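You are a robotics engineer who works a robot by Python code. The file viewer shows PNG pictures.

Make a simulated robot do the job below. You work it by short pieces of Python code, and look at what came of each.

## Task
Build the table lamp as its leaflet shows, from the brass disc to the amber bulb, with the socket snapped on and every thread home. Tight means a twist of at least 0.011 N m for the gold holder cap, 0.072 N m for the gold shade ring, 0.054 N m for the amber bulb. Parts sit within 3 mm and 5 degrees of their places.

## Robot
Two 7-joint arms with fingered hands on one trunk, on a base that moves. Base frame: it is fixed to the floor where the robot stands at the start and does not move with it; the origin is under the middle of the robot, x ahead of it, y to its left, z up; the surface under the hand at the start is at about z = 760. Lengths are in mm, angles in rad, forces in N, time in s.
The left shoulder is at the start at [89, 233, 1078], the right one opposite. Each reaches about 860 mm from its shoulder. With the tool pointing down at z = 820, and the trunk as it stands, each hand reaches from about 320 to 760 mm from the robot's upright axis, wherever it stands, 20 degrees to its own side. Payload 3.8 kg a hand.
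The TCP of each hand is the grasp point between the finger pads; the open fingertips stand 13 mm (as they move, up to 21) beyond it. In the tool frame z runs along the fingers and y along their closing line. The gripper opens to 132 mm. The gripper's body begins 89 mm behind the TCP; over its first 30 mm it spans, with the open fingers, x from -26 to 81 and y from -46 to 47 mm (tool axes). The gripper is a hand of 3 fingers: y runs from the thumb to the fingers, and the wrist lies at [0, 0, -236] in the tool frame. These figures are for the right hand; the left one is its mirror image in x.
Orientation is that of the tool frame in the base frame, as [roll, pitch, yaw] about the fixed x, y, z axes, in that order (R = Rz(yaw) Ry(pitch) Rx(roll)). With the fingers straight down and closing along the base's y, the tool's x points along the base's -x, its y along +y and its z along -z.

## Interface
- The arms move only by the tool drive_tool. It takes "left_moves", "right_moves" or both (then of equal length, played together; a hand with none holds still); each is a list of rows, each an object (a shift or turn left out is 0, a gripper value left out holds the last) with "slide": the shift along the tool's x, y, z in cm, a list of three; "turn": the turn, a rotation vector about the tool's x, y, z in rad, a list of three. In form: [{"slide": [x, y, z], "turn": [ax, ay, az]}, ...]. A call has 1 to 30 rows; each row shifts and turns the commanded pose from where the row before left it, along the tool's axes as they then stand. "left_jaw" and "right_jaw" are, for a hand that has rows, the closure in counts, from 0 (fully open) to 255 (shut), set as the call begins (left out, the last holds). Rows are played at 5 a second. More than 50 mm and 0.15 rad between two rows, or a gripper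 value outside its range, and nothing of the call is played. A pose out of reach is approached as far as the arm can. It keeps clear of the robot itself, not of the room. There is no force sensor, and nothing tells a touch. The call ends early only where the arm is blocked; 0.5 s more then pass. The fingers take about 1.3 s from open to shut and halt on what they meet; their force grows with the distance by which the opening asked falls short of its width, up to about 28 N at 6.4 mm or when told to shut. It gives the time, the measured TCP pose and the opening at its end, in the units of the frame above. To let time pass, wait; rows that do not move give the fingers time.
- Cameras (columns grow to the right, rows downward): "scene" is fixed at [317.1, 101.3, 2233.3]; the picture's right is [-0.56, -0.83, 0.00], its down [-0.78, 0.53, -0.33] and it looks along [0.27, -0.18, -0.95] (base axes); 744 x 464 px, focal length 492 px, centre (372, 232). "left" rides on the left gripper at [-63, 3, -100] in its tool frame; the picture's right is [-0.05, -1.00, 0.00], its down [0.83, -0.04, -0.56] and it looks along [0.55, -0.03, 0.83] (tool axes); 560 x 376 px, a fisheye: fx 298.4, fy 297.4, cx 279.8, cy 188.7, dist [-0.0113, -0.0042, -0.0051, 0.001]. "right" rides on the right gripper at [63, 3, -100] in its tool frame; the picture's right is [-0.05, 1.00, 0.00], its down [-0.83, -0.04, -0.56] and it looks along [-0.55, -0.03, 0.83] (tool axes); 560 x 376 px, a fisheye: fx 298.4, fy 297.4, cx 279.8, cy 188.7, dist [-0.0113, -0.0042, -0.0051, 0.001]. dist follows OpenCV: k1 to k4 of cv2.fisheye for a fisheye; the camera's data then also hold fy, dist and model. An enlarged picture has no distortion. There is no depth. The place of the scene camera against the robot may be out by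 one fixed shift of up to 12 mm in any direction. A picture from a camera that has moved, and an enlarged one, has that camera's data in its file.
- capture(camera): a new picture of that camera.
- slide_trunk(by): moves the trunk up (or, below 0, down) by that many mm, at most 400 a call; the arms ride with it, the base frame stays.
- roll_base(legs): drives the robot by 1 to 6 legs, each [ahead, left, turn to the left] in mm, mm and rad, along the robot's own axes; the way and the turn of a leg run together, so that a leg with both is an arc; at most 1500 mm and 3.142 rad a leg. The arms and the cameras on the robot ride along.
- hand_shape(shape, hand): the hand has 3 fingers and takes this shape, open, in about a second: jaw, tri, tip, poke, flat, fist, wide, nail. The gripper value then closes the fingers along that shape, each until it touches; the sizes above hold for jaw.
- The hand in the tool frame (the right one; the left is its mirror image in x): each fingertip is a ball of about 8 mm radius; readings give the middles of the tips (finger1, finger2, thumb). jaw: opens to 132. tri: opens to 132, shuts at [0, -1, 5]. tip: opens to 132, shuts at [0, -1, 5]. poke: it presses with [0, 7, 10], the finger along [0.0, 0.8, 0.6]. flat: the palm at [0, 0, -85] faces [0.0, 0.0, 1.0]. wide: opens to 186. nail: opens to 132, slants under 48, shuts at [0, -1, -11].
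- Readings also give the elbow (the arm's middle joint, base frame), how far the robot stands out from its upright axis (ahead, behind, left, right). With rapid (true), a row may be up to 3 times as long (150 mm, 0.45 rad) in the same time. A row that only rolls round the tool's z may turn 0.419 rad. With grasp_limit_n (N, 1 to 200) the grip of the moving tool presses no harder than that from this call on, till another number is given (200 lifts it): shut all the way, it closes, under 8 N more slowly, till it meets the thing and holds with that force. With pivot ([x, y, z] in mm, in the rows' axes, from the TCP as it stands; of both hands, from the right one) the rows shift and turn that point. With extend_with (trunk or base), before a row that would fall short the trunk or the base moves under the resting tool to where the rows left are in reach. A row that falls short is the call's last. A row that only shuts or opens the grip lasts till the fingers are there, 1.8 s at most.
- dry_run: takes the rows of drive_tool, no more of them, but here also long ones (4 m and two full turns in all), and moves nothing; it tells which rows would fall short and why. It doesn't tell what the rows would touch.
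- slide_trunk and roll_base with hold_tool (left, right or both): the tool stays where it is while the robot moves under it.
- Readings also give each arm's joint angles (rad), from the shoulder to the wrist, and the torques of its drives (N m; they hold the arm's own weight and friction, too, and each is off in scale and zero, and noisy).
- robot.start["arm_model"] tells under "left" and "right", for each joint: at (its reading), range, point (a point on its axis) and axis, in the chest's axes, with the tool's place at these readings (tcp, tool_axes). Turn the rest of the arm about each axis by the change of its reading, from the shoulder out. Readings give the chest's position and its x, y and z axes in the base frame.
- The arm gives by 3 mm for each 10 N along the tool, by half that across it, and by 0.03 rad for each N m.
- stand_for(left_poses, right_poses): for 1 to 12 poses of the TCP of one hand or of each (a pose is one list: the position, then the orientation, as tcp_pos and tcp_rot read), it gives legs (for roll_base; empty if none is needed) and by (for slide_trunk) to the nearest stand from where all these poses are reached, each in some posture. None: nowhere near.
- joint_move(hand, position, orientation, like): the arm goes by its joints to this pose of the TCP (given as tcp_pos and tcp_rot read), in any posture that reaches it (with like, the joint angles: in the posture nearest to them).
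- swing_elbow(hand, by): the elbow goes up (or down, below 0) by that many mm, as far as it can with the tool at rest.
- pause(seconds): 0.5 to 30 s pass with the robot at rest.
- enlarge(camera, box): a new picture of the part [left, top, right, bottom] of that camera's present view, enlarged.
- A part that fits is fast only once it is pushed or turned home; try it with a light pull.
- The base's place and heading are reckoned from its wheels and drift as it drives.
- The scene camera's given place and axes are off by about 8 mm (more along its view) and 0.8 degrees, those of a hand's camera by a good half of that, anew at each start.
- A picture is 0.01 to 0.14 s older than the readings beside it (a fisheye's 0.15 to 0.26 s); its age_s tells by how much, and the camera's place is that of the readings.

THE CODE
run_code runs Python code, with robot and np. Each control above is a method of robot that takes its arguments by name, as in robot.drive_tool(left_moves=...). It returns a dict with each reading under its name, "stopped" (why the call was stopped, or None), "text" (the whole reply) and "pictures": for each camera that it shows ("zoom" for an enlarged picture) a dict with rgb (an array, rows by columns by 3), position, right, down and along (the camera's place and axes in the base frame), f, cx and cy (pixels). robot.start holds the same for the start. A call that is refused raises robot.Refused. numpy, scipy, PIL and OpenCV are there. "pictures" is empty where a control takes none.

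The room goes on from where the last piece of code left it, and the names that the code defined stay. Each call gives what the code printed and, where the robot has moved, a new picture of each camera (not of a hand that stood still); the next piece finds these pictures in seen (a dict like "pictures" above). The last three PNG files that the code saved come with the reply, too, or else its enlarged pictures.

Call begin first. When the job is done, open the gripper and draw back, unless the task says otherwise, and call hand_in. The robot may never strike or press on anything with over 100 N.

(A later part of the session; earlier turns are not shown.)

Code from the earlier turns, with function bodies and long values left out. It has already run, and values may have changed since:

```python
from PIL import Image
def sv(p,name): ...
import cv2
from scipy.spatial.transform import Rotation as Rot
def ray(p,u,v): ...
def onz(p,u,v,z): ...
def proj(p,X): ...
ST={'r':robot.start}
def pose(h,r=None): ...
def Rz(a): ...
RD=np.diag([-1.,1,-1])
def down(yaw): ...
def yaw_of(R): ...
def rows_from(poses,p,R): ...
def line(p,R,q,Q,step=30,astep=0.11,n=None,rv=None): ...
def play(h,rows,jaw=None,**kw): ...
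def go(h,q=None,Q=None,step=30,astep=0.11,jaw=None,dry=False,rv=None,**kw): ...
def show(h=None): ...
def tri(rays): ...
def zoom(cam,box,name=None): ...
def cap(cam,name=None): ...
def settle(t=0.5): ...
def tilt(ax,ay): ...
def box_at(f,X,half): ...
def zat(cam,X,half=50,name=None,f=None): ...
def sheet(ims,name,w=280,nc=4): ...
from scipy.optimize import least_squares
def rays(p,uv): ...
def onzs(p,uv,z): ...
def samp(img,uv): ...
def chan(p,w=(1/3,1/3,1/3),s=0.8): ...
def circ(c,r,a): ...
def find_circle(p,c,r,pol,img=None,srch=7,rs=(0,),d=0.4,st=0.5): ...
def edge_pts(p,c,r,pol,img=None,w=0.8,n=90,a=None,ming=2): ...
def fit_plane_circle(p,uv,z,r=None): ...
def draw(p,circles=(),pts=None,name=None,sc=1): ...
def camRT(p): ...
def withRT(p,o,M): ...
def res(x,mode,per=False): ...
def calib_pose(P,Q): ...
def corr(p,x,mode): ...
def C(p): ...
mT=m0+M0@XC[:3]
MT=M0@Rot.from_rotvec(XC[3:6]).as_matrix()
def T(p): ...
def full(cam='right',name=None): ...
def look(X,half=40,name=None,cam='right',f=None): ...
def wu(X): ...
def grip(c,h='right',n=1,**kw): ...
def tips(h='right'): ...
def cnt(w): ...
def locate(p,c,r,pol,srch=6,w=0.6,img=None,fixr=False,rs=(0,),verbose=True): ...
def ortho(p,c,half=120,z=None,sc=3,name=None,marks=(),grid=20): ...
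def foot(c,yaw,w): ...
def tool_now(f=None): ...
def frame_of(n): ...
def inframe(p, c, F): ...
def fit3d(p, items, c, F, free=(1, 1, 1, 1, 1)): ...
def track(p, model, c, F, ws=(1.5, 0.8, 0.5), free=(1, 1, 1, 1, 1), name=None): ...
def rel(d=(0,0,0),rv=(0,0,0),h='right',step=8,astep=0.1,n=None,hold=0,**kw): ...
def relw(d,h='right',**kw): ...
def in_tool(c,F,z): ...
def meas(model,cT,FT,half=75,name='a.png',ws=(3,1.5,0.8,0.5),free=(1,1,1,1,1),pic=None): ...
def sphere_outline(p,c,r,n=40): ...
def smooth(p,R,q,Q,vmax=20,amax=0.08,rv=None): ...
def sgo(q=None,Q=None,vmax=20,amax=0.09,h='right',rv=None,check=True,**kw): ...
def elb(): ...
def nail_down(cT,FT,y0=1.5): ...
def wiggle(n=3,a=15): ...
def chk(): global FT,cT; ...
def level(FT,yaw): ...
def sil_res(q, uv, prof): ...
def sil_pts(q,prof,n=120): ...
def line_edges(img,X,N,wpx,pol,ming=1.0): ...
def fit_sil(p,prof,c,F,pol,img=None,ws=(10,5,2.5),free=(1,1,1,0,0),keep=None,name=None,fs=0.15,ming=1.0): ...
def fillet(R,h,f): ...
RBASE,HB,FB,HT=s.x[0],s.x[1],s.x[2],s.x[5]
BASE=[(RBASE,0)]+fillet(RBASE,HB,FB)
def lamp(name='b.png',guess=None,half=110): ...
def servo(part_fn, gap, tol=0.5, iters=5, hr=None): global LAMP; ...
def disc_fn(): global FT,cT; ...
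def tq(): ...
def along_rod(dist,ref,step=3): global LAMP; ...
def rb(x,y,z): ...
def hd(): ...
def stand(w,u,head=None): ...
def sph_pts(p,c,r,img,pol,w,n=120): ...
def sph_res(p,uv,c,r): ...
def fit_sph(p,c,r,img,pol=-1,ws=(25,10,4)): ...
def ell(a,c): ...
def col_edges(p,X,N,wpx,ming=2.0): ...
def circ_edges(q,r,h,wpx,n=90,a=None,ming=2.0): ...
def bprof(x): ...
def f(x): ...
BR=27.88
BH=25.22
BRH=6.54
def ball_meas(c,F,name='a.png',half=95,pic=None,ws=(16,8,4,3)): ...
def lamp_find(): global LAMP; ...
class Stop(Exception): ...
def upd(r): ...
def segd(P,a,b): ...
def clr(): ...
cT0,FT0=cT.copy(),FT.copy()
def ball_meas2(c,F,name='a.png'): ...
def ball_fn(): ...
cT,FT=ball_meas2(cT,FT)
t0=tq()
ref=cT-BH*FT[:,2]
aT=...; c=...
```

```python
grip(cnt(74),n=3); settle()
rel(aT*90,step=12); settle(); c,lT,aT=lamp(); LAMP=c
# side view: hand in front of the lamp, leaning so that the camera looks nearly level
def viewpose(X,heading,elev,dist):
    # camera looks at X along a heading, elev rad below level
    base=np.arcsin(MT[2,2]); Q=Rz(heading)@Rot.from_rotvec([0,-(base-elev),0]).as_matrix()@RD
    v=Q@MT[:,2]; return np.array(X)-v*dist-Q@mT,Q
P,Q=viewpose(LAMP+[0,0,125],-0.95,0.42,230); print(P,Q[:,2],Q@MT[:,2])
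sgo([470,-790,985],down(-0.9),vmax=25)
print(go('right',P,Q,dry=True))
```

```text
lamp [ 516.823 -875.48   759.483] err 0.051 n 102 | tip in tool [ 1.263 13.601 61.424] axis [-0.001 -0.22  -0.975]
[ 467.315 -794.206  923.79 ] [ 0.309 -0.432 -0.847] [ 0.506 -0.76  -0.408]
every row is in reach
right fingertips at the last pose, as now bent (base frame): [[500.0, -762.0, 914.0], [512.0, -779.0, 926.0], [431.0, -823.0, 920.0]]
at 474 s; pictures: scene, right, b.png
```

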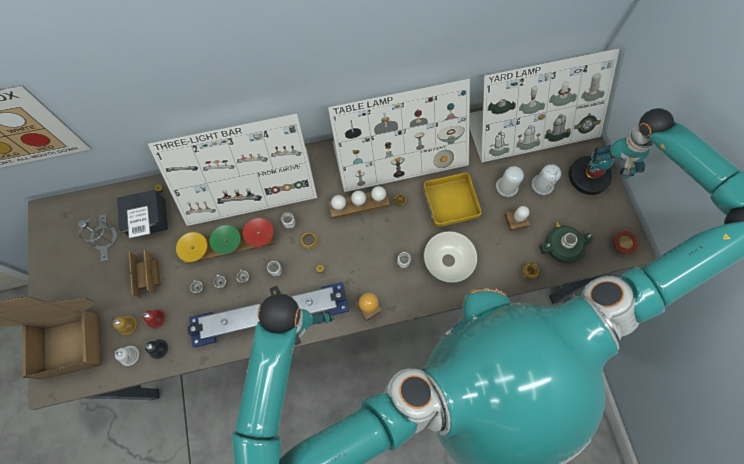

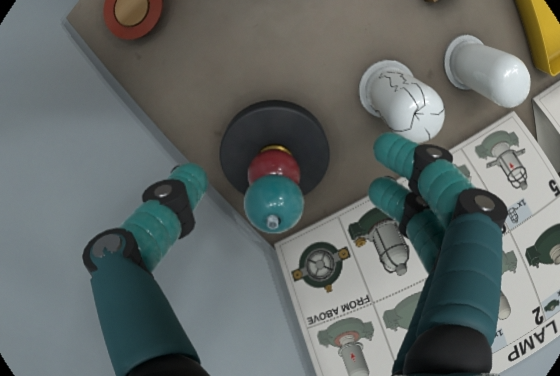

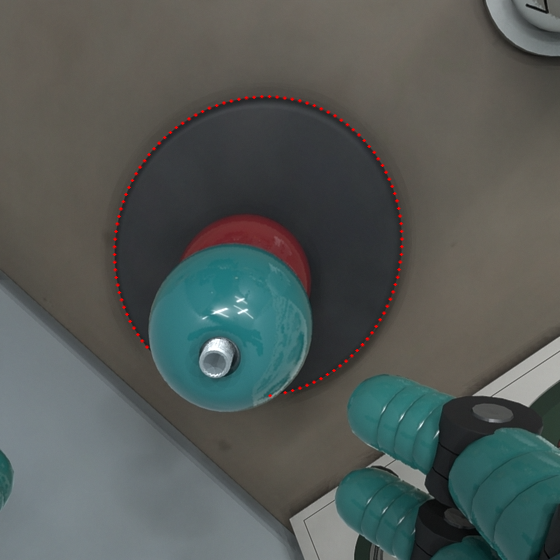

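```python
sgo(P,Q,vmax=20); settle(); elb()
f=full(); z=look(LAMP+[0,0,85],85,f=f); 
c,F,e,n=fit_sil(z,BASE,LAMP,np.eye(3),1,img=chan(z,(1.5,0,-1)),ws=(10,5,2.5),free=(1,1,0,0,0)); print(c,e,n)
draw(z,[(c+[0,0,HB+8],22),(c+[0,0,HB+10+4*BH],6.54),(c+[0,0,HT],4.5)],pts=np.vstack([sphere_outline(z,c+[0,0,HB+10+k*BH],BR) for k in (1,3)]),name='a.png',sc=1.5)
z2=look(LAMP+[0,0,138],22,'b.png',f=f)
```

```text
elbow wu [ 371.641 -644.606] q [2.388, 2.168, -2.58, 2.176, -2.265, 1.087, 3.03]
[ 516.877 -875.856  759.483] 0.12577040680395157 48
at 479 s; pictures: scene, right, a.png, b.png
```

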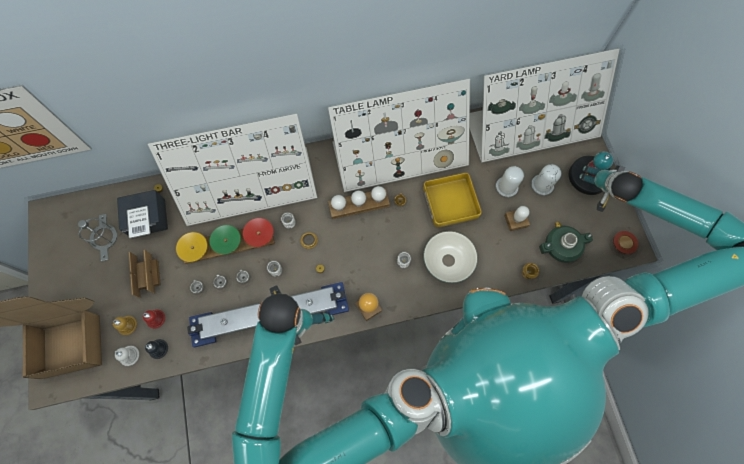

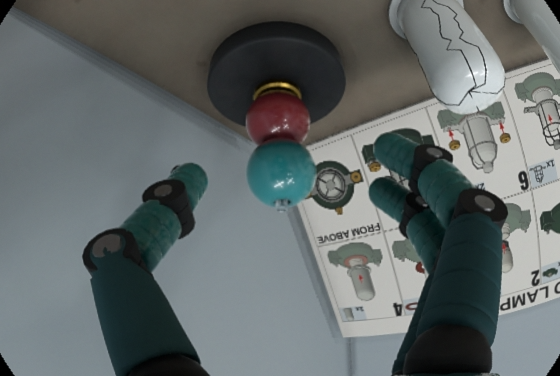

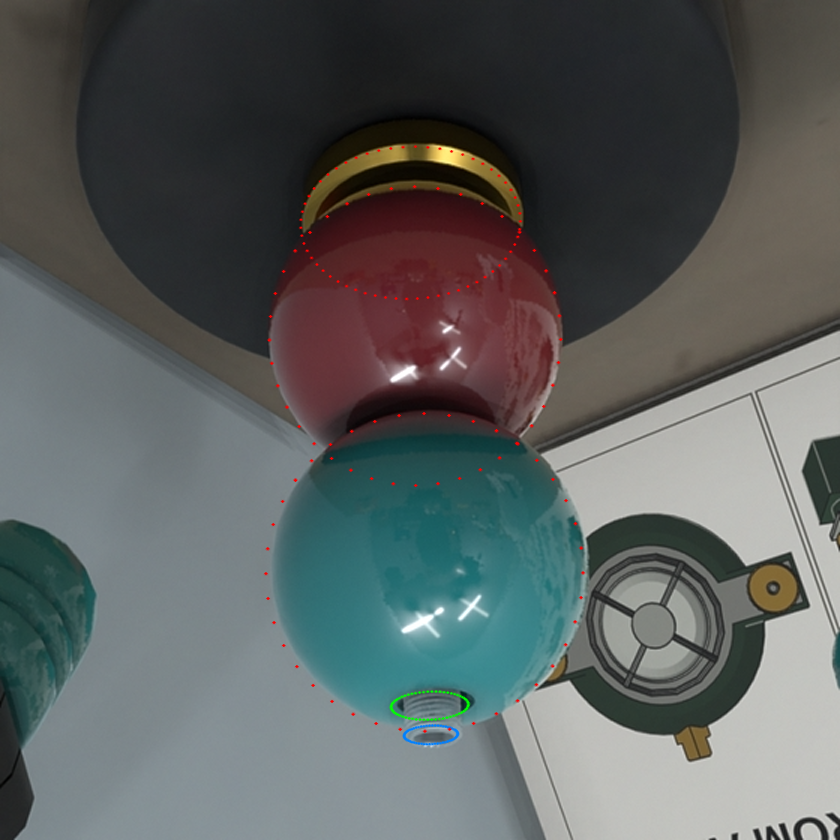

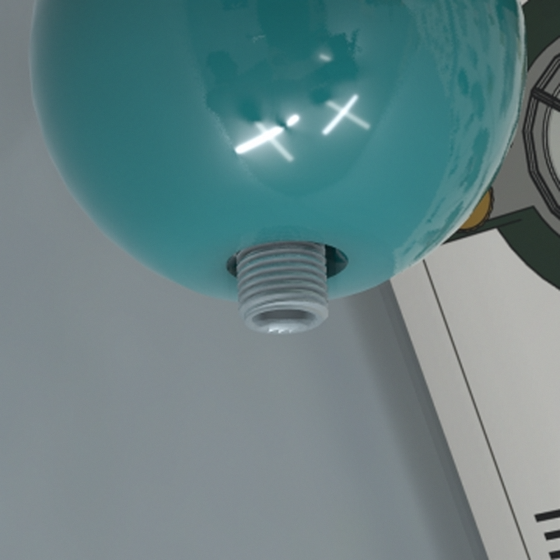

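```python
sgo([470,-790,985],down(-0.7),vmax=22); elb()
sgo([520,-600,1000],down(0.2),vmax=30); elb()
stand(250,200)
P,Q=viewpose([830,-260,900],-0.37,0.5,260); print(P,wu(P))
sgo(P,Q,vmax=25); settle(); elb(); f=full(name='a.png')
```

```text
elbow wu [ 431.26  -624.451] q [2.255, 1.939, -2.234, 1.698, -1.33, 1.377, 2.194]
elbow wu [ 497.917 -583.057] q [2.215, 1.682, -2.056, 2.08, -1.29, 1.306, 1.902]
base [296.9, 88.0, -0.149] [245.416 188.691] [431.0, 280.0, 614.0, 597.0]
[ 723.058 -210.047  961.16 ] [750.02   63.604]
elbow wu [ 593.977 -226.682] q [1.138, 1.157, -0.803, 2.251, -2.122, 1.684, 3.011]
at 493 s; pictures: scene, right, left, a.png
```

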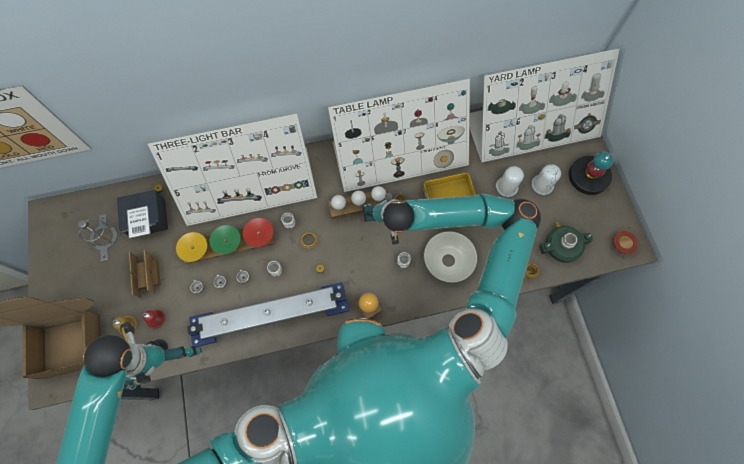

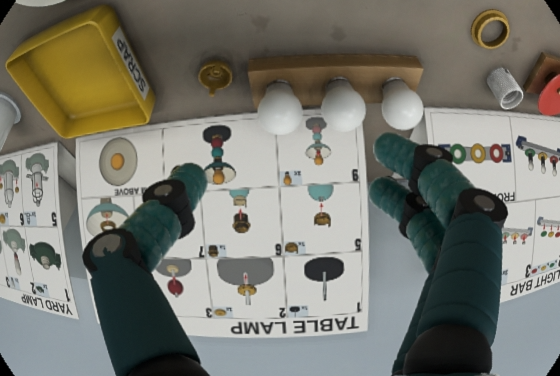

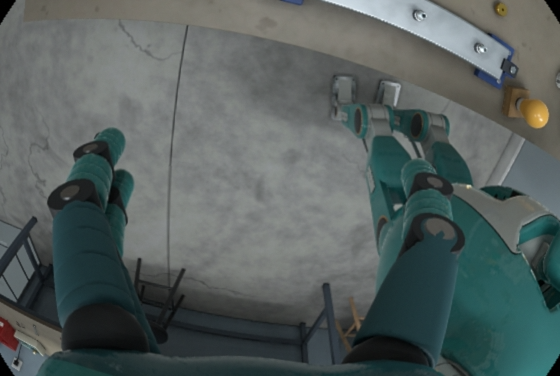

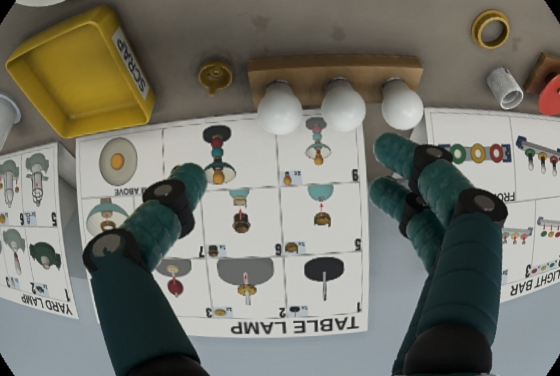

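```python
for nm,b in (('a',[280,182,360,262]),('b',[200,182,280,262])):
    z=zoom('right',b); Image.fromarray(cv2.resize(z['rgb'][::-1,::-1],None,fx=1.5,fy=1.5,interpolation=cv2.INTER_CUBIC)).save(nm+'.png')
z=zoom('right',[185,48,245,108]); z['tool']=pose('right'); K0=C(z); Image.fromarray(z['rgb'][::-1,::-1]).save('c.png')
```

```text
at 493 s; pictures: a.png, b.png, c.png
```

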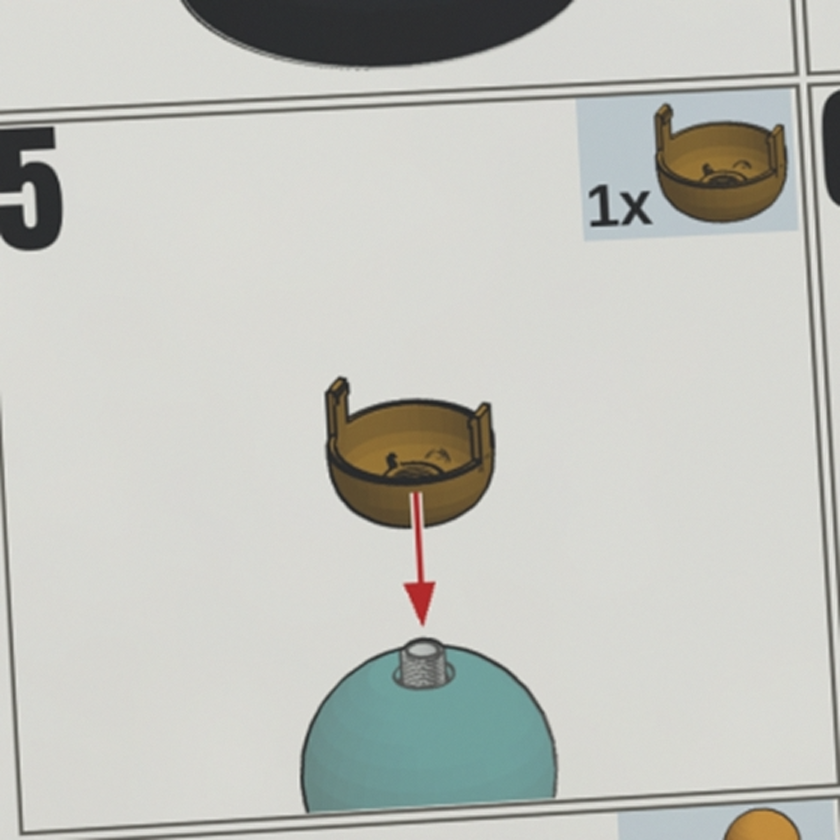

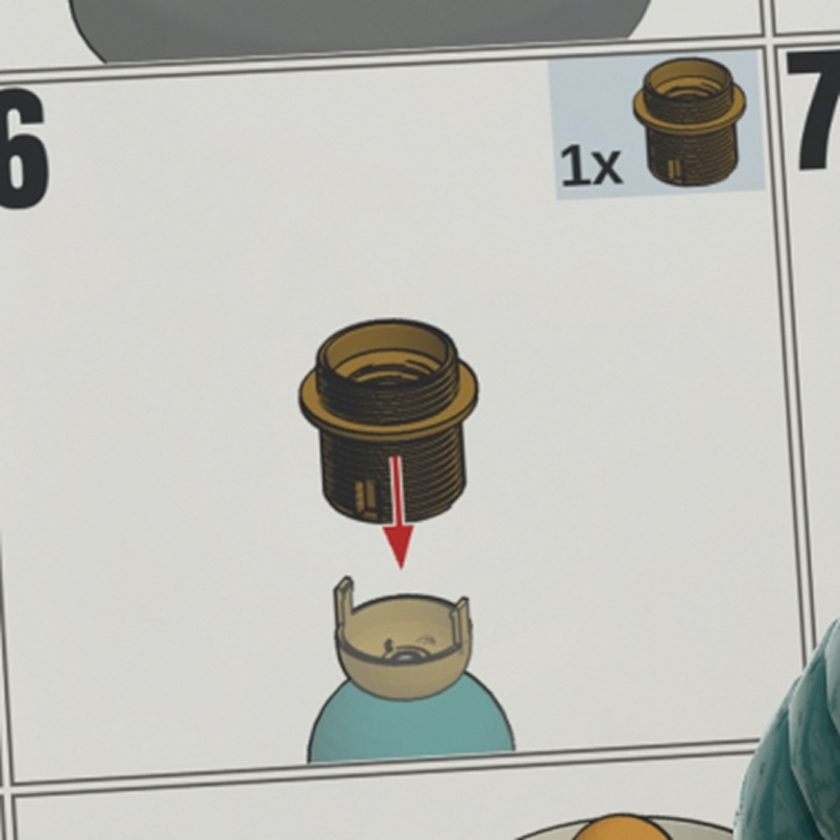

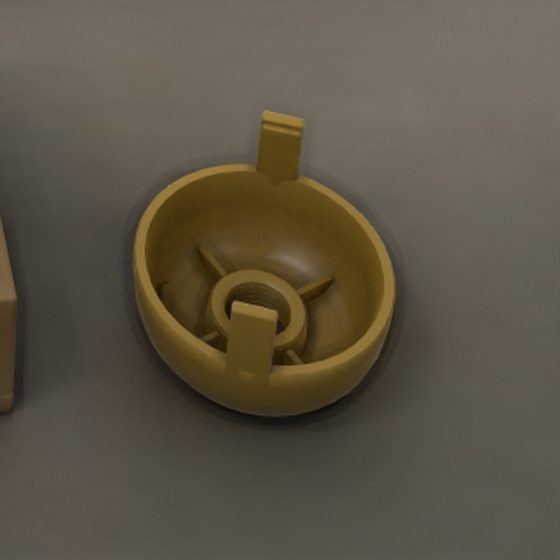

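```python
CP=onz(K0,560-265,560-270,778); print(CP,wu(CP))
sgo([740,-290,950],down(0.4),vmax=25); 
sgo([CP[0]-5,CP[1]-25,900],down(1.2),vmax=20,jaw=cnt(62)); settle(); elb(); f=full(); K1=look(CP,36,'a.png',f=f)
ortho(f,CP,half=140,z=780,name='c.png',sc=2.5,marks=foot(CP,1.2,56));
P,Q=viewpose(CP,1.15,0.55,190); print(P,wu(P),Q[:,2]); print(go('right',P,Q,dry=True))
```

```text
[ 779.947 -307.985  778.   ] [838.257  -7.349]
elbow wu [ 602.581 -214.802] q [1.208, 1.131, -0.895, 1.44, -1.714, 1.597, 0.752]
[ 752.202 -355.758  808.358] [829.521 -61.881] [ 0.17   0.381 -0.909]
every row is in reach
right fingertips at the last pose, as now bent (base frame): [[713.0, -348.0, 798.0], [722.0, -328.0, 808.0], [789.0, -371.0, 804.0]]
at 500 s; pictures: scene, right, a.png, c.png
```

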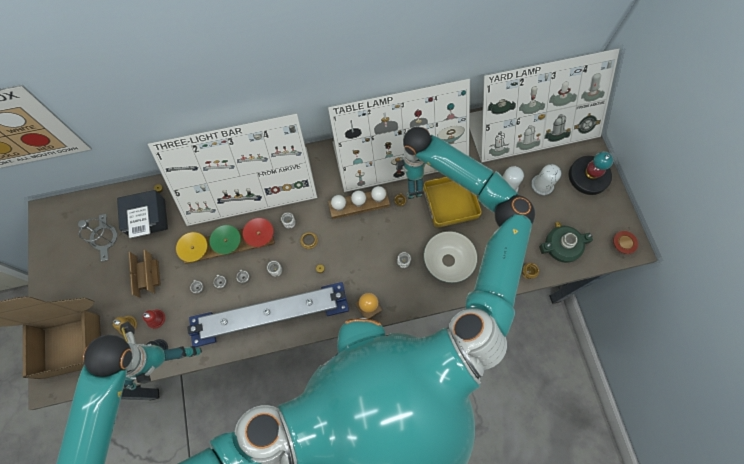

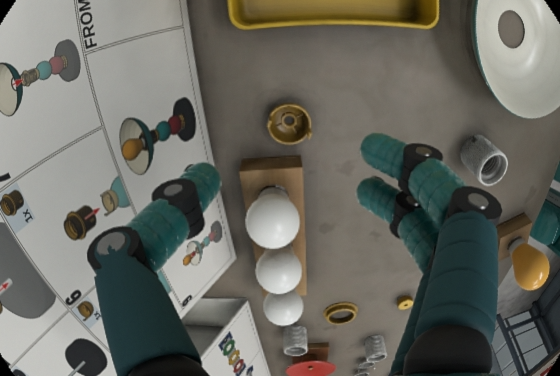

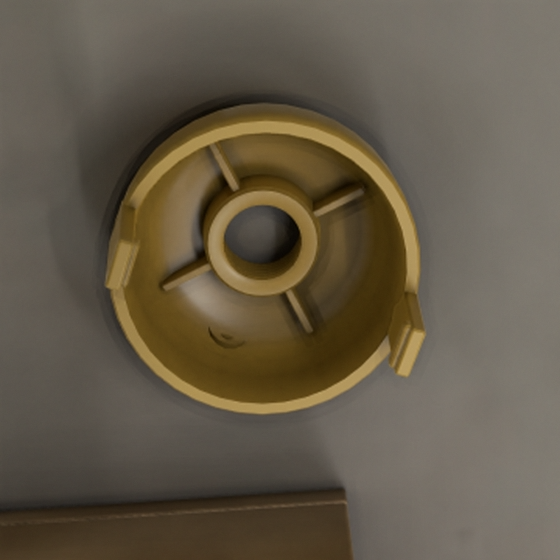

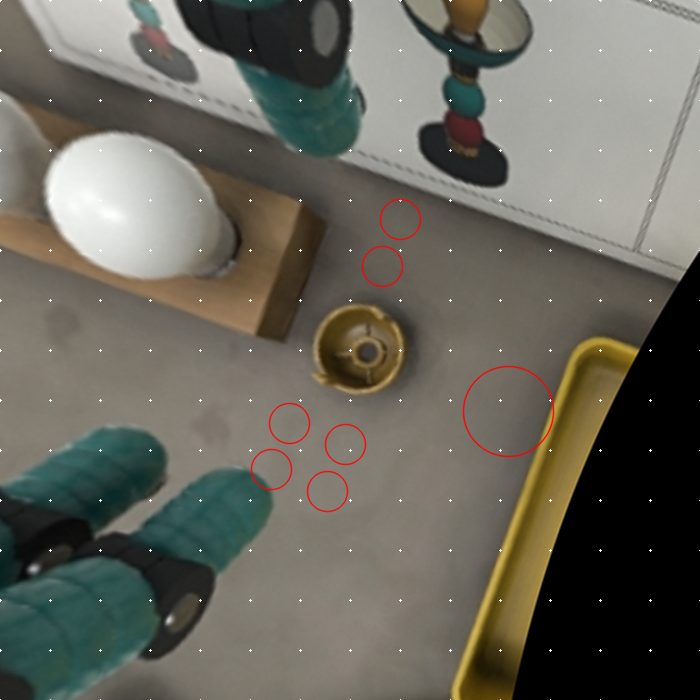

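```python
sgo([CP[0]-15,CP[1]-70,885],down(1.3),vmax=20); settle(); K2=look(CP,36,'a.png')
X,e=tri([ray(K0,560-265,560-270),ray(K1,265,267)]); print('rim',X,e); RIM=X
X,e=tri([ray(K0,560-258,560-310),ray(K1,262,243)]); print('boss',X,e); BOSS=X
for nm,a,b in [('hook far',(560-283,560-117),(122,263)),('hook near',(560-254,560-305),(416,352))]:
    X,e=tri([ray(K0,*a),ray(K1,*b)]); print(nm,X,e)
for uv in [(265,121),(265,133),(265,413),(265,402)]: print(np.linalg.norm(onz(K1,*uv,RIM[2])-RIM))
for uv in [(208,243),(223,243)]: print(np.linalg.norm(onz(K1,*uv,BOSS[2])-BOSS))
```

```text
rim [ 781.069 -309.729  775.217] [0.6494918083688856, 0.6494918083687914]
boss [ 781.319 -309.51   766.629] [0.5956848662635922, 0.5956848662635149]
hook far [ 793.977 -321.075  787.605] [0.9489855514939668, 0.9489855514940578]
hook near [ 768.095 -298.011  788.344] [1.1849775814603762, 1.1849775814603851]
17.842784969501167
16.47464436037988
18.196540383031188
16.728168529040886
6.201058628143857
4.3981588515143875
at 502 s; pictures: scene, right, a.png
```

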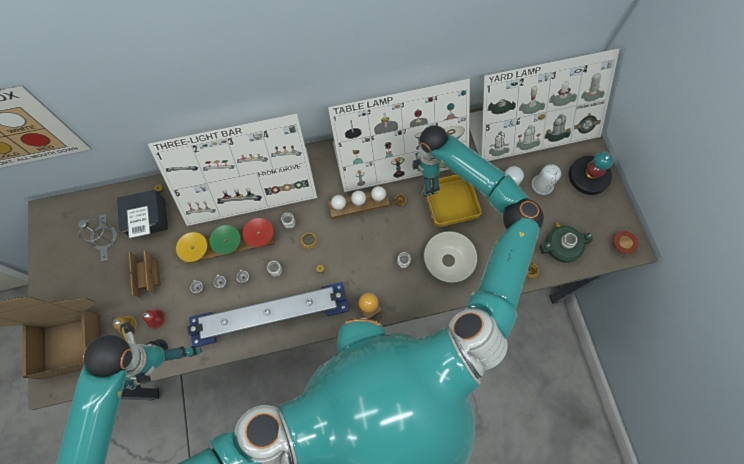

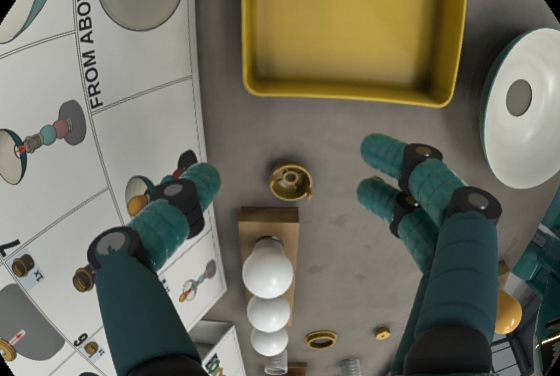

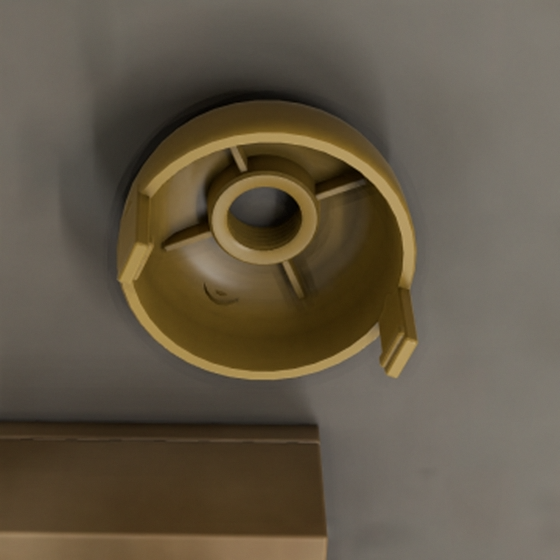

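```python
CAPM=[(18.0,0,-1,None),(16.6,0,1,None),(6.2,-8.6,-1,None),(4.5,-8.6,1,None)]
E=[]; ims=[]
for pp in (K0,K1,K2):
    c,r,sc=find_circle(pp,RIM,16.6,1,srch=3,st=0.25); q=inframe(pp,c,np.eye(3)); its=[]
    for (r,h,pol,_) in CAPM:
        c2,r2,sc=find_circle(q,[0,0,h],r,pol,srch=0.75,st=0.25,rs=np.arange(-0.5,0.6,0.25),d=0.25)
        uv=edge_pts(q,c2,r2,pol,w=0.5); c3,r3,e=fit_plane_circle(q,uv,h); its.append(uv[np.abs(e)<0.15]); print(c3,round(r3,2),len(its[-1]))
    E.append((pp,c,its)); ims.append(draw(pp,pts=np.vstack(its)))
def f(x):
    out=[]
    for k,(pp,c,its) in enumerate(E):
        y=x[8+3*k:11+3*k]; q=inframe(pp,x[5:8]+y,np.eye(3)); out.append(y/0.7)
        for j,uv in enumerate(its): out.append((np.linalg.norm(onzs(q,uv,0 if j<2 else x[4])[:,:2],axis=1)-x[j])/0.05)
    return np.concatenate(out)
s=least_squares(f,[18,16.6,6.2,4.5,-8.6,*RIM]+[0]*9,loss='cauchy'); x=s.x; print(x,np.median(np.abs(s.fun))*0.05)
XCAP=x.copy()
sheet(ims,'a.png',w=460,nc=3)
q=inframe(K0,x[5:8]+x[8:11],np.eye(3))
im=draw(q,[([0,0,-4],18),([0,0,-8],17),([0,0,-12],14),([0,0,-16],8)],sc=1.8); Image.fromarray(im[::-1,::-1]).save('b.png')
```

```text
[-0.075  0.036  0.   ] 18.11 73
[-0.055  0.02   0.   ] 16.72 79
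[-0.586  0.45  -8.6  ] 6.63 73
[-0.81   0.637 -8.6  ] 4.73 68
[0.09  0.073 0.   ] 18.08 74
[0.069 0.071 0.   ] 16.69 78
[-0.043 -0.242 -8.6  ] 6.6 90
[-0.056 -0.355 -8.6  ] 4.74 90
[ 0.143 -0.102  0.   ] 18.1 77
[ 0.127 -0.091  0.   ] 16.73 76
[-0.034 -0.605 -8.6  ] 6.6 90
[-0.045 -0.777 -8.6  ] 4.75 90
[   0.077    0.071    0.028    0.02    -0.041  744.3   -396.692 1007.537 -122.811  226.004   17.19     4.772    0.008   -0.002   -0.098  -47.481  -18.668] 0.00014754303079348927
at 502 s; pictures: a.png, b.png
```

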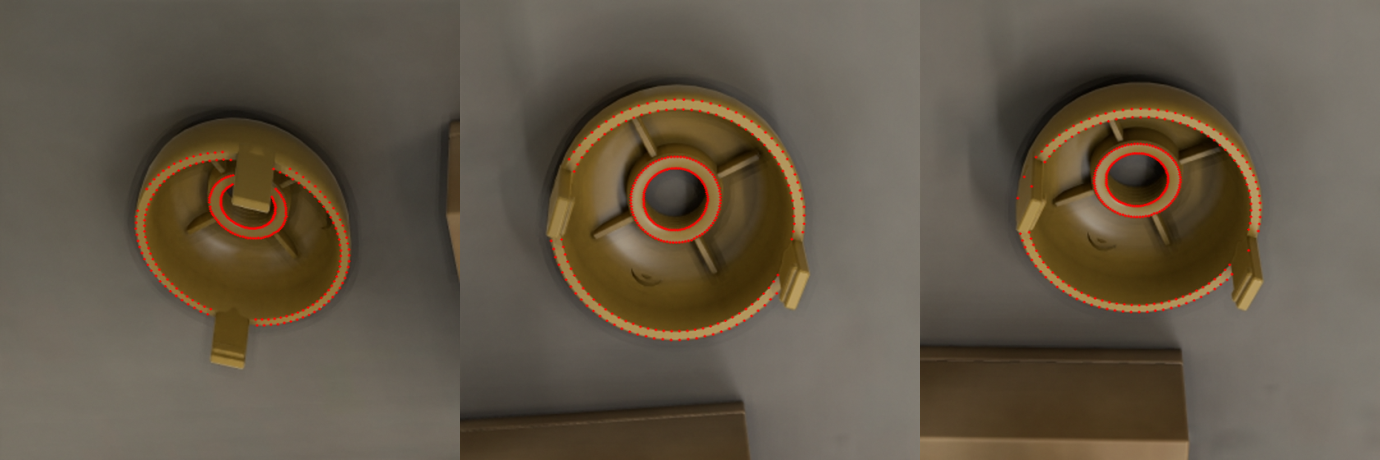

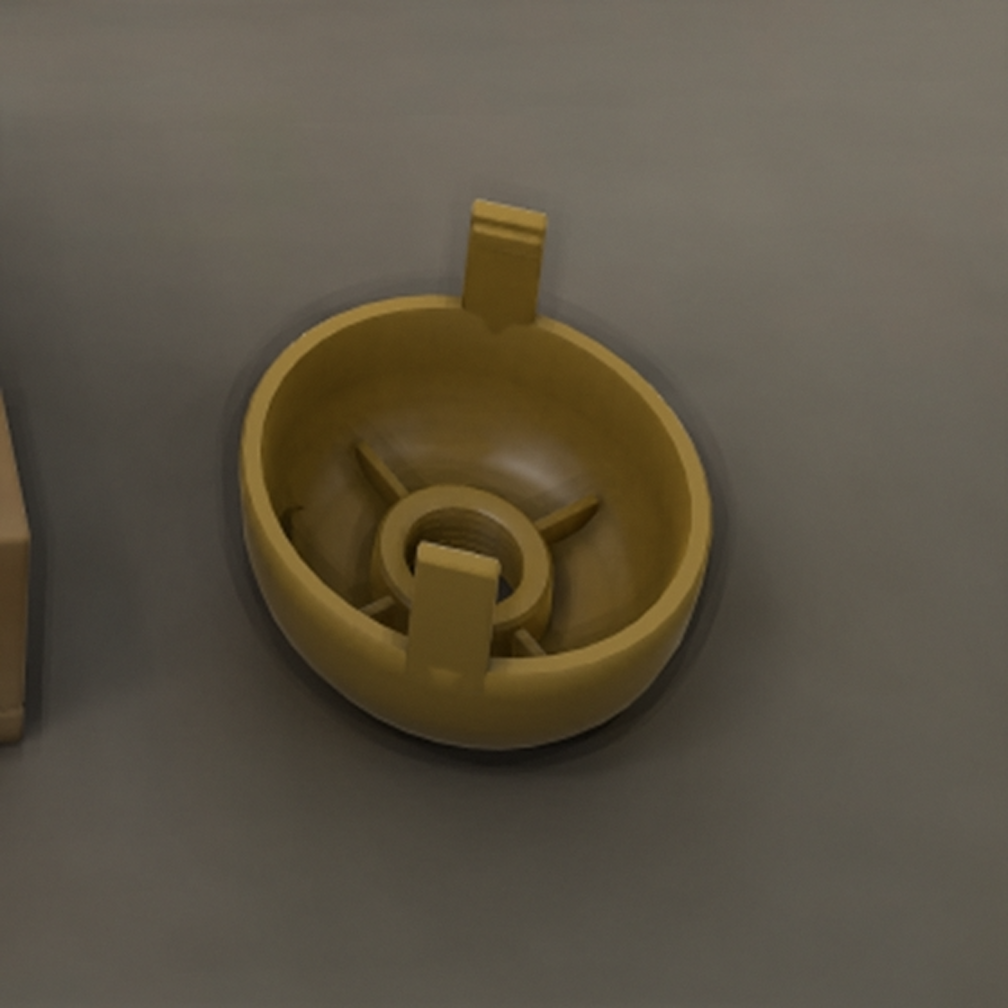

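```python
CAPM=[(18.1,0,-1,None),(16.71,0,1,None),(6.63,-9.5,-1,None),(4.77,-9.85,1,None)]
for pp in (K0,K1,K2):
    c,F,e,n=track(pp,CAPM,RIM,np.eye(3),ws=(1.0,0.6,0.4)); print(c,F[:,2],e,n)
c,F,e,n=track(K0,CAPM,RIM,np.eye(3),ws=(1.0,0.6,0.4)); q=inframe(K0,c,F)
im=draw(q,[([0,0,-4],18.1),([0,0,-8],17),([0,0,-12],14),([0,0,-16],8)],sc=1.8); Image.fromarray(im[::-1,::-1]).save('b.png')
c,F,e,n=track(K2,CAPM,RIM,np.eye(3),ws=(1.0,0.6,0.4)); q=inframe(K2,c,F); CAP=c
draw(q,[([0,0,-4],18.1),([0,0,-8],17),([0,0,-12],14),([0,0,-16],4.6),([0,0,12.5],18.1)],sc=1.8,name='a.png');
```

```text
[ 782.947 -310.114  774.836] [-0.007  0.009  1.   ] 0.04033950067460168 [80, 77, 77, 71]
[ 780.932 -309.294  774.942] [-0.001  0.     1.   ] 0.02067882045176006 [85, 83, 90, 90]
[ 780.979 -309.208  775.043] [-0.    -0.004  1.   ] 0.026018512267613758 [84, 83, 90, 90]
at 502 s; pictures: b.png, a.png
```

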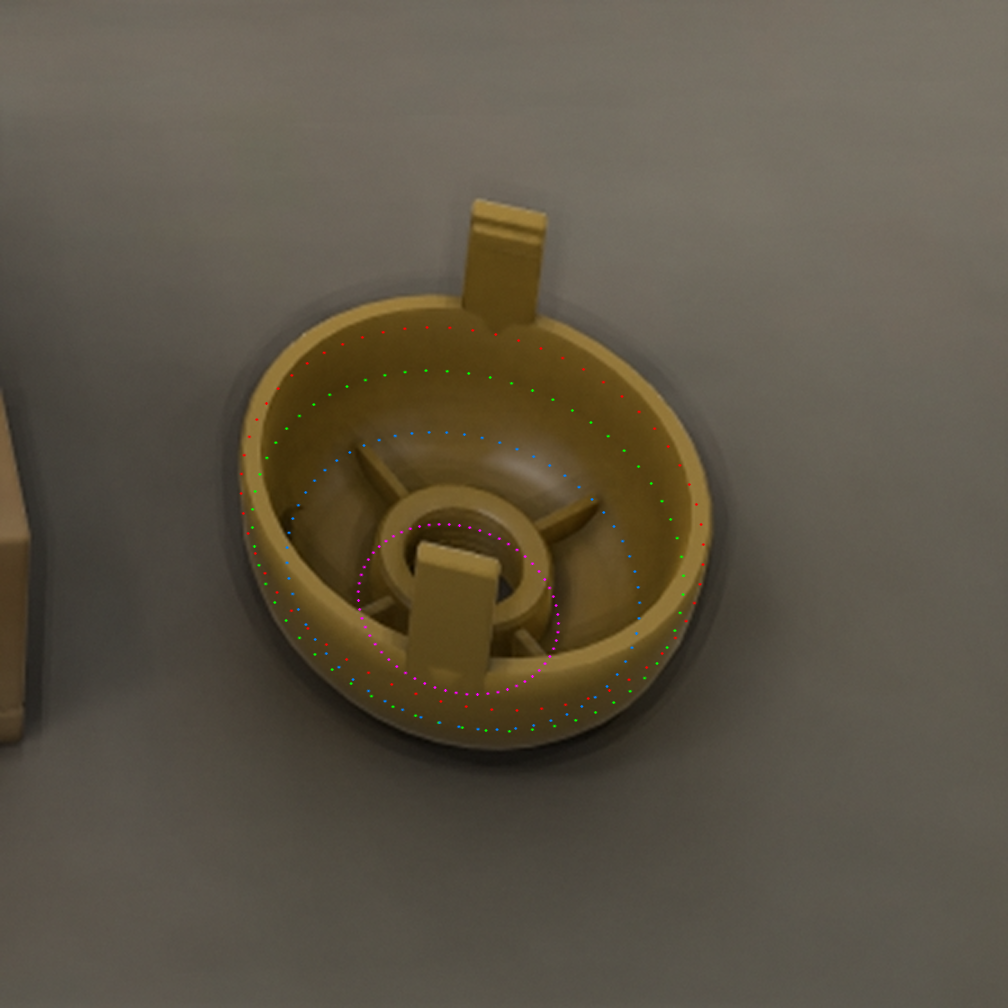

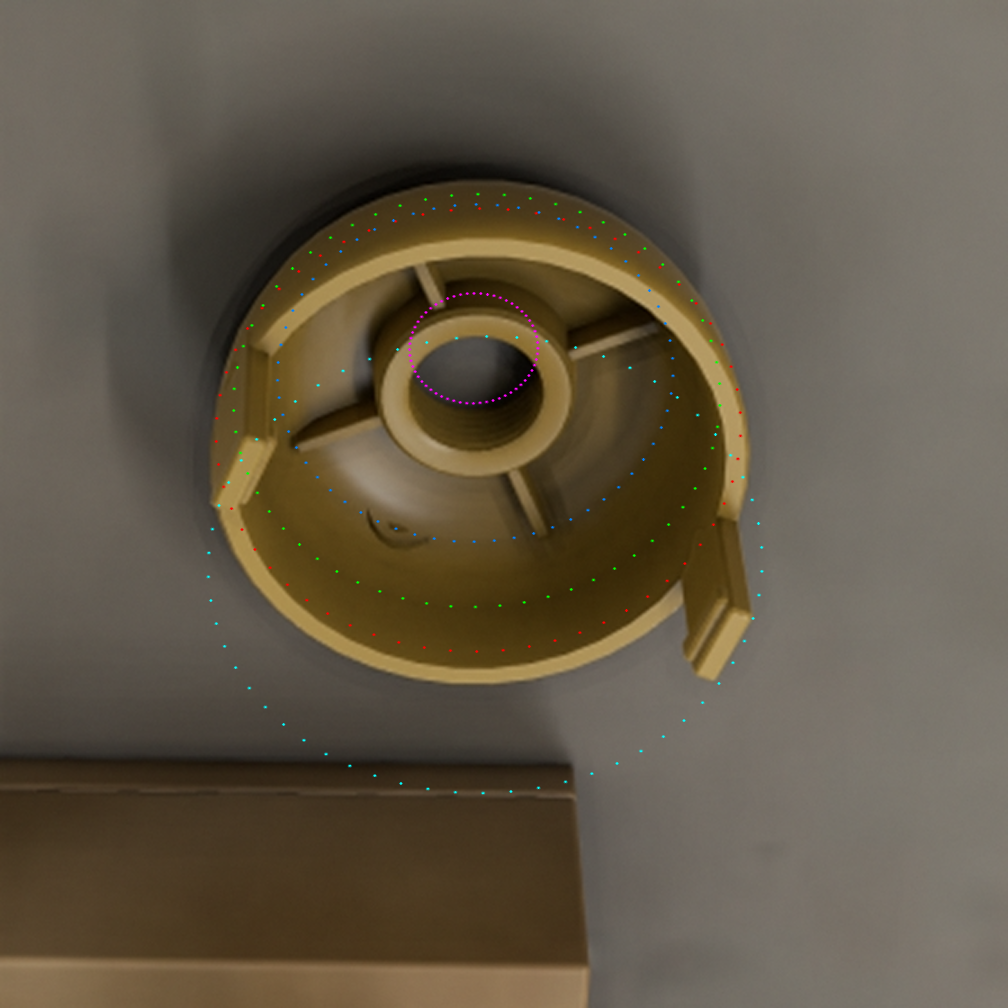

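```python
Q=down(1.25)
sgo([CAP[0],CAP[1],880],Q,vmax=20,jaw=cnt(54)); sgo([CAP[0],CAP[1],815],Q,vmax=15); settle(); elb()
t,R=tool_now(); cT,FT=meas(CAPM,R.T@(CAP-t),R.T,half=60,ws=(2,1.0,0.6,0.4))
def grab_meas(model,c,F,half=65,name='a.png',key=1,srch=4,ws=(0.8,0.6,0.4),**kw):
    f=T(cap('right')); z=zoom('right',box_at(f,np.array(c,float),half)); z['tool']=pose('right')
    q=inframe(T(z),np.array(c,float),F); r,h,pol=model[key][:3]
    c2,_,sc=find_circle(q,[0,0,h],r,pol,srch=srch,st=0.25,d=0.3)
    return meas(model,np.array(c,float)+F@(c2-[0,0,h]),F,pic=z,name=name,ws=ws,**kw)
cT,FT=grab_meas(CAPM,R.T@(CAP-t),R.T)
rel(cT-[0.3,1.5,12],step=6); settle(); cT,FT=grab_meas(CAPM,[0.3,1.5,12],FT)
```

```text
elbow wu [ 608.011 -190.219] q [1.131, 1.004, -0.962, 1.356, -1.806, 1.464, 0.717]
in tool [ 0.41   1.091 40.037] axis [-0.003  0.001 -1.   ] err 0.022 [84, 85, 90, 90]
in tool [ 0.381  1.087 40.125] axis [-0.003  0.002 -1.   ] err 0.024 [84, 84, 90, 90]
in tool [ 1.034  0.453 13.052] axis [-0.004  0.002 -1.   ] err 0.020 [84, 83, 90, 90]
at 508 s; pictures: scene, right, a.png
```

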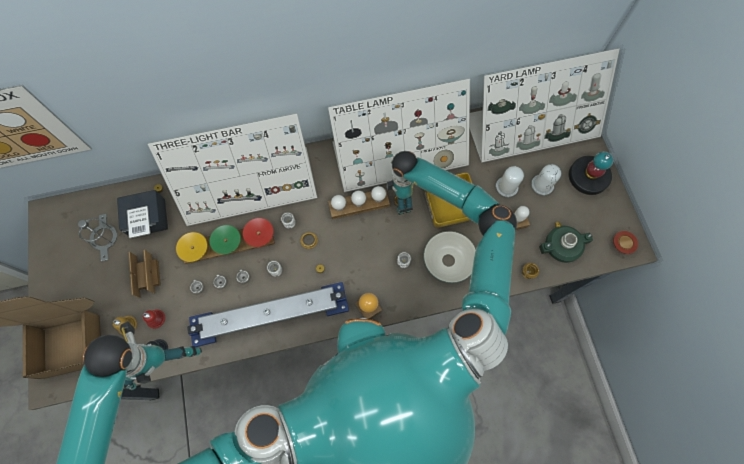

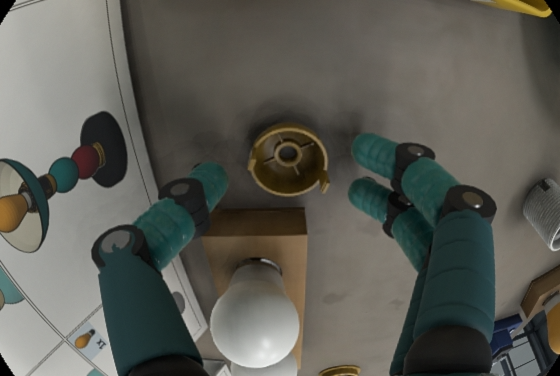

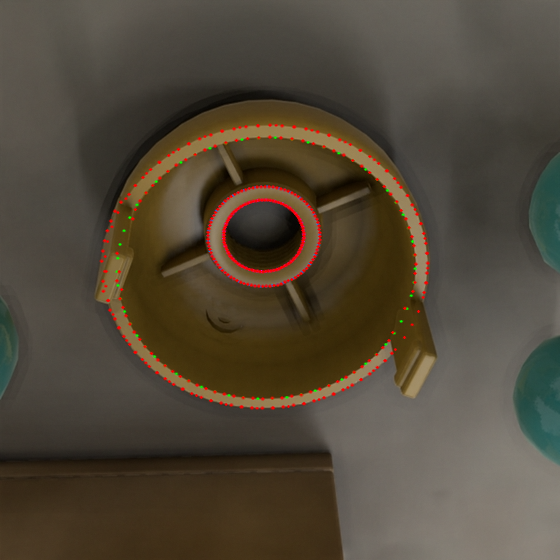

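```python
rel(cT-[0.3,1.5,4],step=4); settle(); cT,FT=grab_meas(CAPM,[0.3,1.5,4],FT)
rel(cT-[0.3,1.5,1.3],n=2); settle(); cT,FT=grab_meas(CAPM,[0.3,1.5,1.3],FT)
grip(cnt(40),n=2); grip(255,n=4,grasp_limit_n=8); settle(); print(ST['r']['right_grip_width'],tips().tolist()); cT,FT=grab_meas(CAPM,cT,FT)
relw([0,0,10],step=4); settle(); print(ST['r']['right_grip_width'],tips().tolist()); cT,FT=grab_meas(CAPM,cT,FT,name='b.png')
```

```text
in tool [0.297 1.773 2.945] axis [-0.003  0.003 -1.   ] err 0.021 [84, 82, 90, 90]
in tool [0.405 1.847 1.071] axis [-0.002  0.003 -1.   ] err 0.021 [83, 82, 90, 90]
26.4 [[12.1, 21.7, 6.3], [-11.8, 22.4, 4.9], [0.2, -24.4, 5.2]]
in tool [-0.46   2.056  1.15 ] axis [ 0.01   0.005 -1.   ] err 0.021 [85, 83, 90, 90]
26.4 [[12.1, 21.7, 6.3], [-11.8, 22.4, 4.9], [0.2, -24.4, 5.2]]
in tool [-0.44   2.056  1.154] axis [ 0.015  0.005 -1.   ] err 0.021 [83, 83, 90, 90]
at 515 s; pictures: scene, right, a.png, b.png
```

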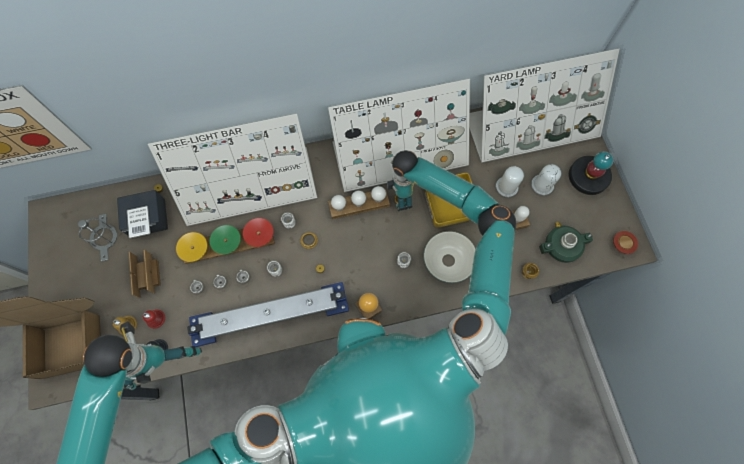

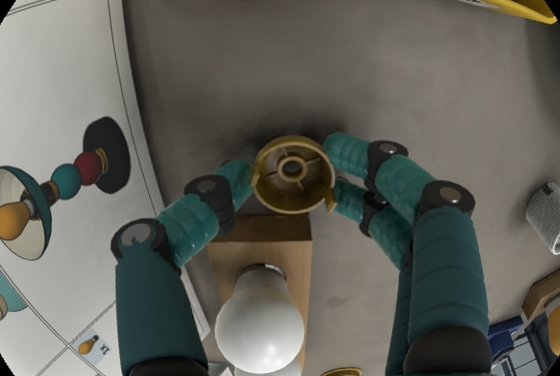

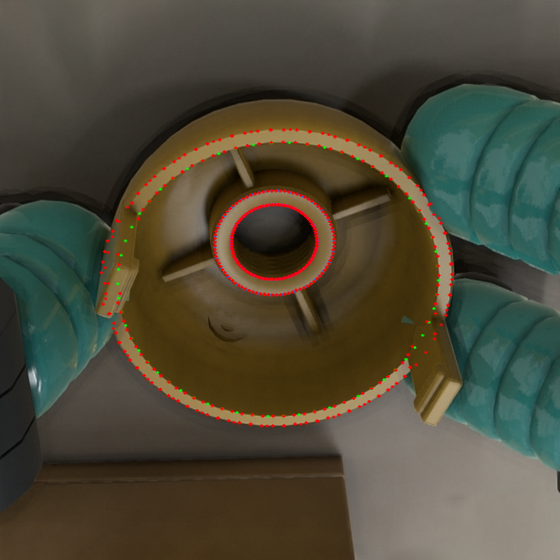

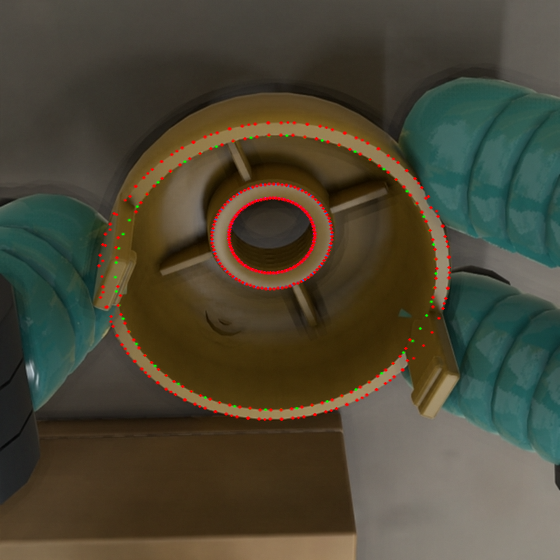

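```python
p,R=pose('right'); sgo([p[0],p[1],900],vmax=18); sgo(rb(400,-330,980),level(FT,0.3),vmax=25,amax=0.12); settle(); cT,FT=grab_meas(CAPM,cT,FT)
stand(256,-110); elb()
sgo([495,-755,980],level(FT,-0.3),vmax=25); elb()
sgo([512,-872,950],level(FT,-0.6),vmax=18); settle(); elb()
LAMP=np.array([514,-876,759.8]); c,lT,aT=lamp_find(); LAMP=c; cT,FT=grab_meas(CAPM,cT,FT)
```

```text
in tool [-0.349  2.023  0.981] axis [ 0.015  0.004 -1.   ] err 0.029 [81, 81, 90, 81]
base [200.2, -187.8, -0.147] [ 254.207 -103.346] [452.0, 280.0, 612.0, 598.0]
elbow wu [ 549.206 -582.174] q [1.11, 1.47, -0.726, 2.035, -1.48, 1.679, 1.958]
elbow wu [ 455.483 -621.986] q [0.824, 1.864, -0.724, 1.751, -1.293, 1.428, 1.932]
elbow wu [ 495.976 -611.975] q [0.871, 1.653, -0.761, 1.216, -1.415, 1.508, 1.848]
coarse [ 516.    -874.     782.575] 4.4534610863734345
lamp [ 516.584 -874.167  760.029] err 0.043 n 97 | tip in tool [-6.311  1.059 47.051] axis [ 0.015 -0.005 -1.   ]
in tool [-0.387  2.423  0.346] axis [ 0.004  0.017 -1.   ] err 0.030 [57, 79, 90, 90]
at 529 s; pictures: scene, right, left, b.png, a.png
```

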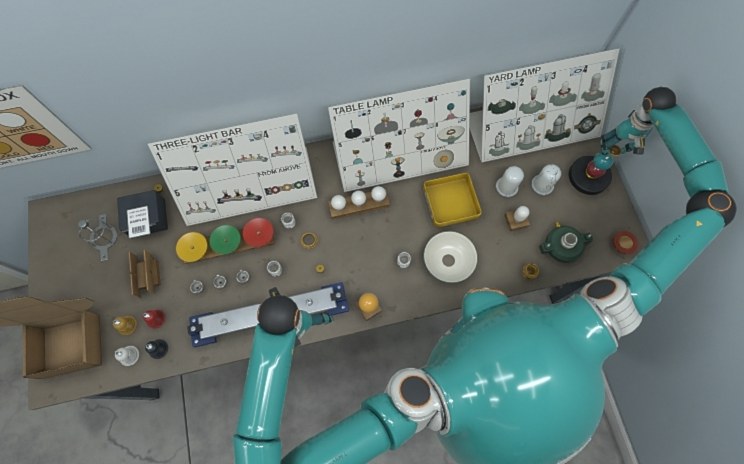

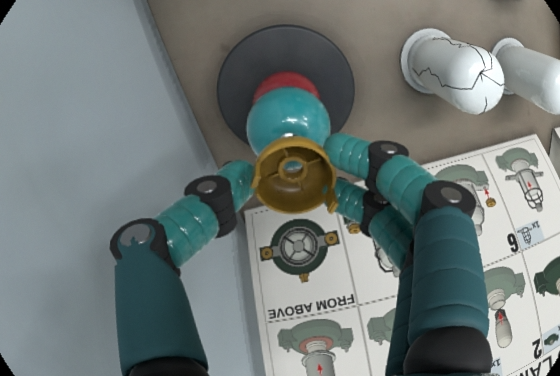

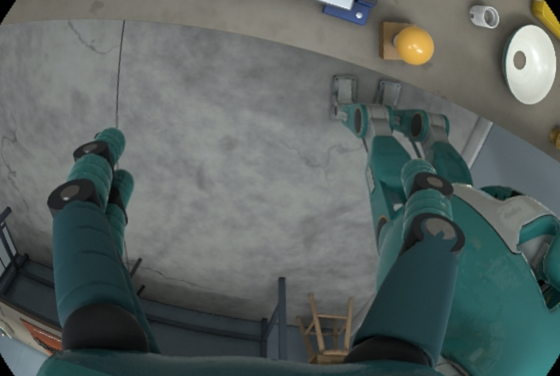

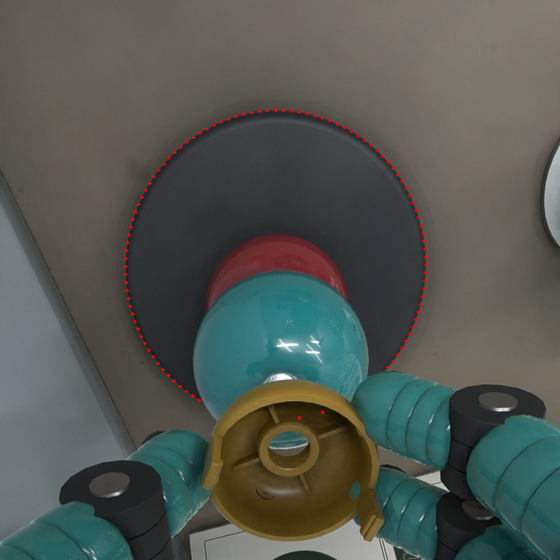

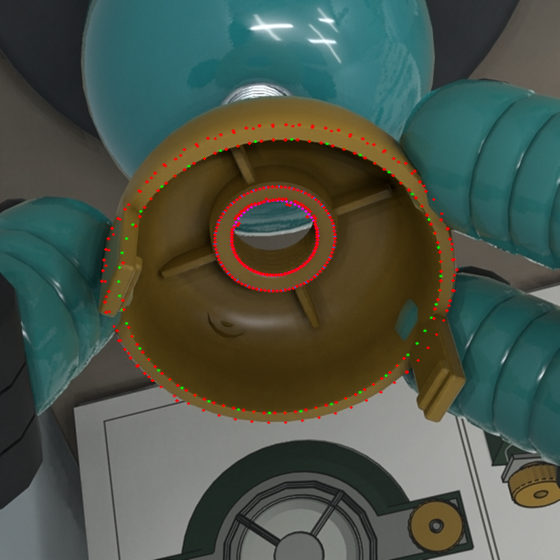

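```python
CAPM2=[(16.71,0,1,None),(6.63,-9.5,-1,None),(4.77,-9.85,1,None)]
def capm(name='a.png'):
    global cT,FT
    cT,FT=grab_meas(CAPM2,cT,FT,key=0,srch=2,name=name); print('      w',ST['r']['right_grip_width'],tips().tolist()); return cT-15.6*FT[:,2],FT[:,2]
capm(); settle(2); capm()
```

```text
in tool [-0.46   2.449  0.441] axis [ 0.003  0.019 -1.   ] err 0.022 [78, 90, 89]
      w 27.9 [[12.5, 22.0, 4.5], [-11.8, 22.4, 4.9], [-0.1, -23.6, 4.2]]
in tool [-0.388  2.465  0.269] axis [ 0.003  0.019 -1.   ] err 0.019 [79, 90, 89]
      w 27.9 [[12.5, 22.0, 4.5], [-11.8, 22.4, 4.9], [-0.1, -23.6, 4.2]]
at 531 s; pictures: scene, a.png
```

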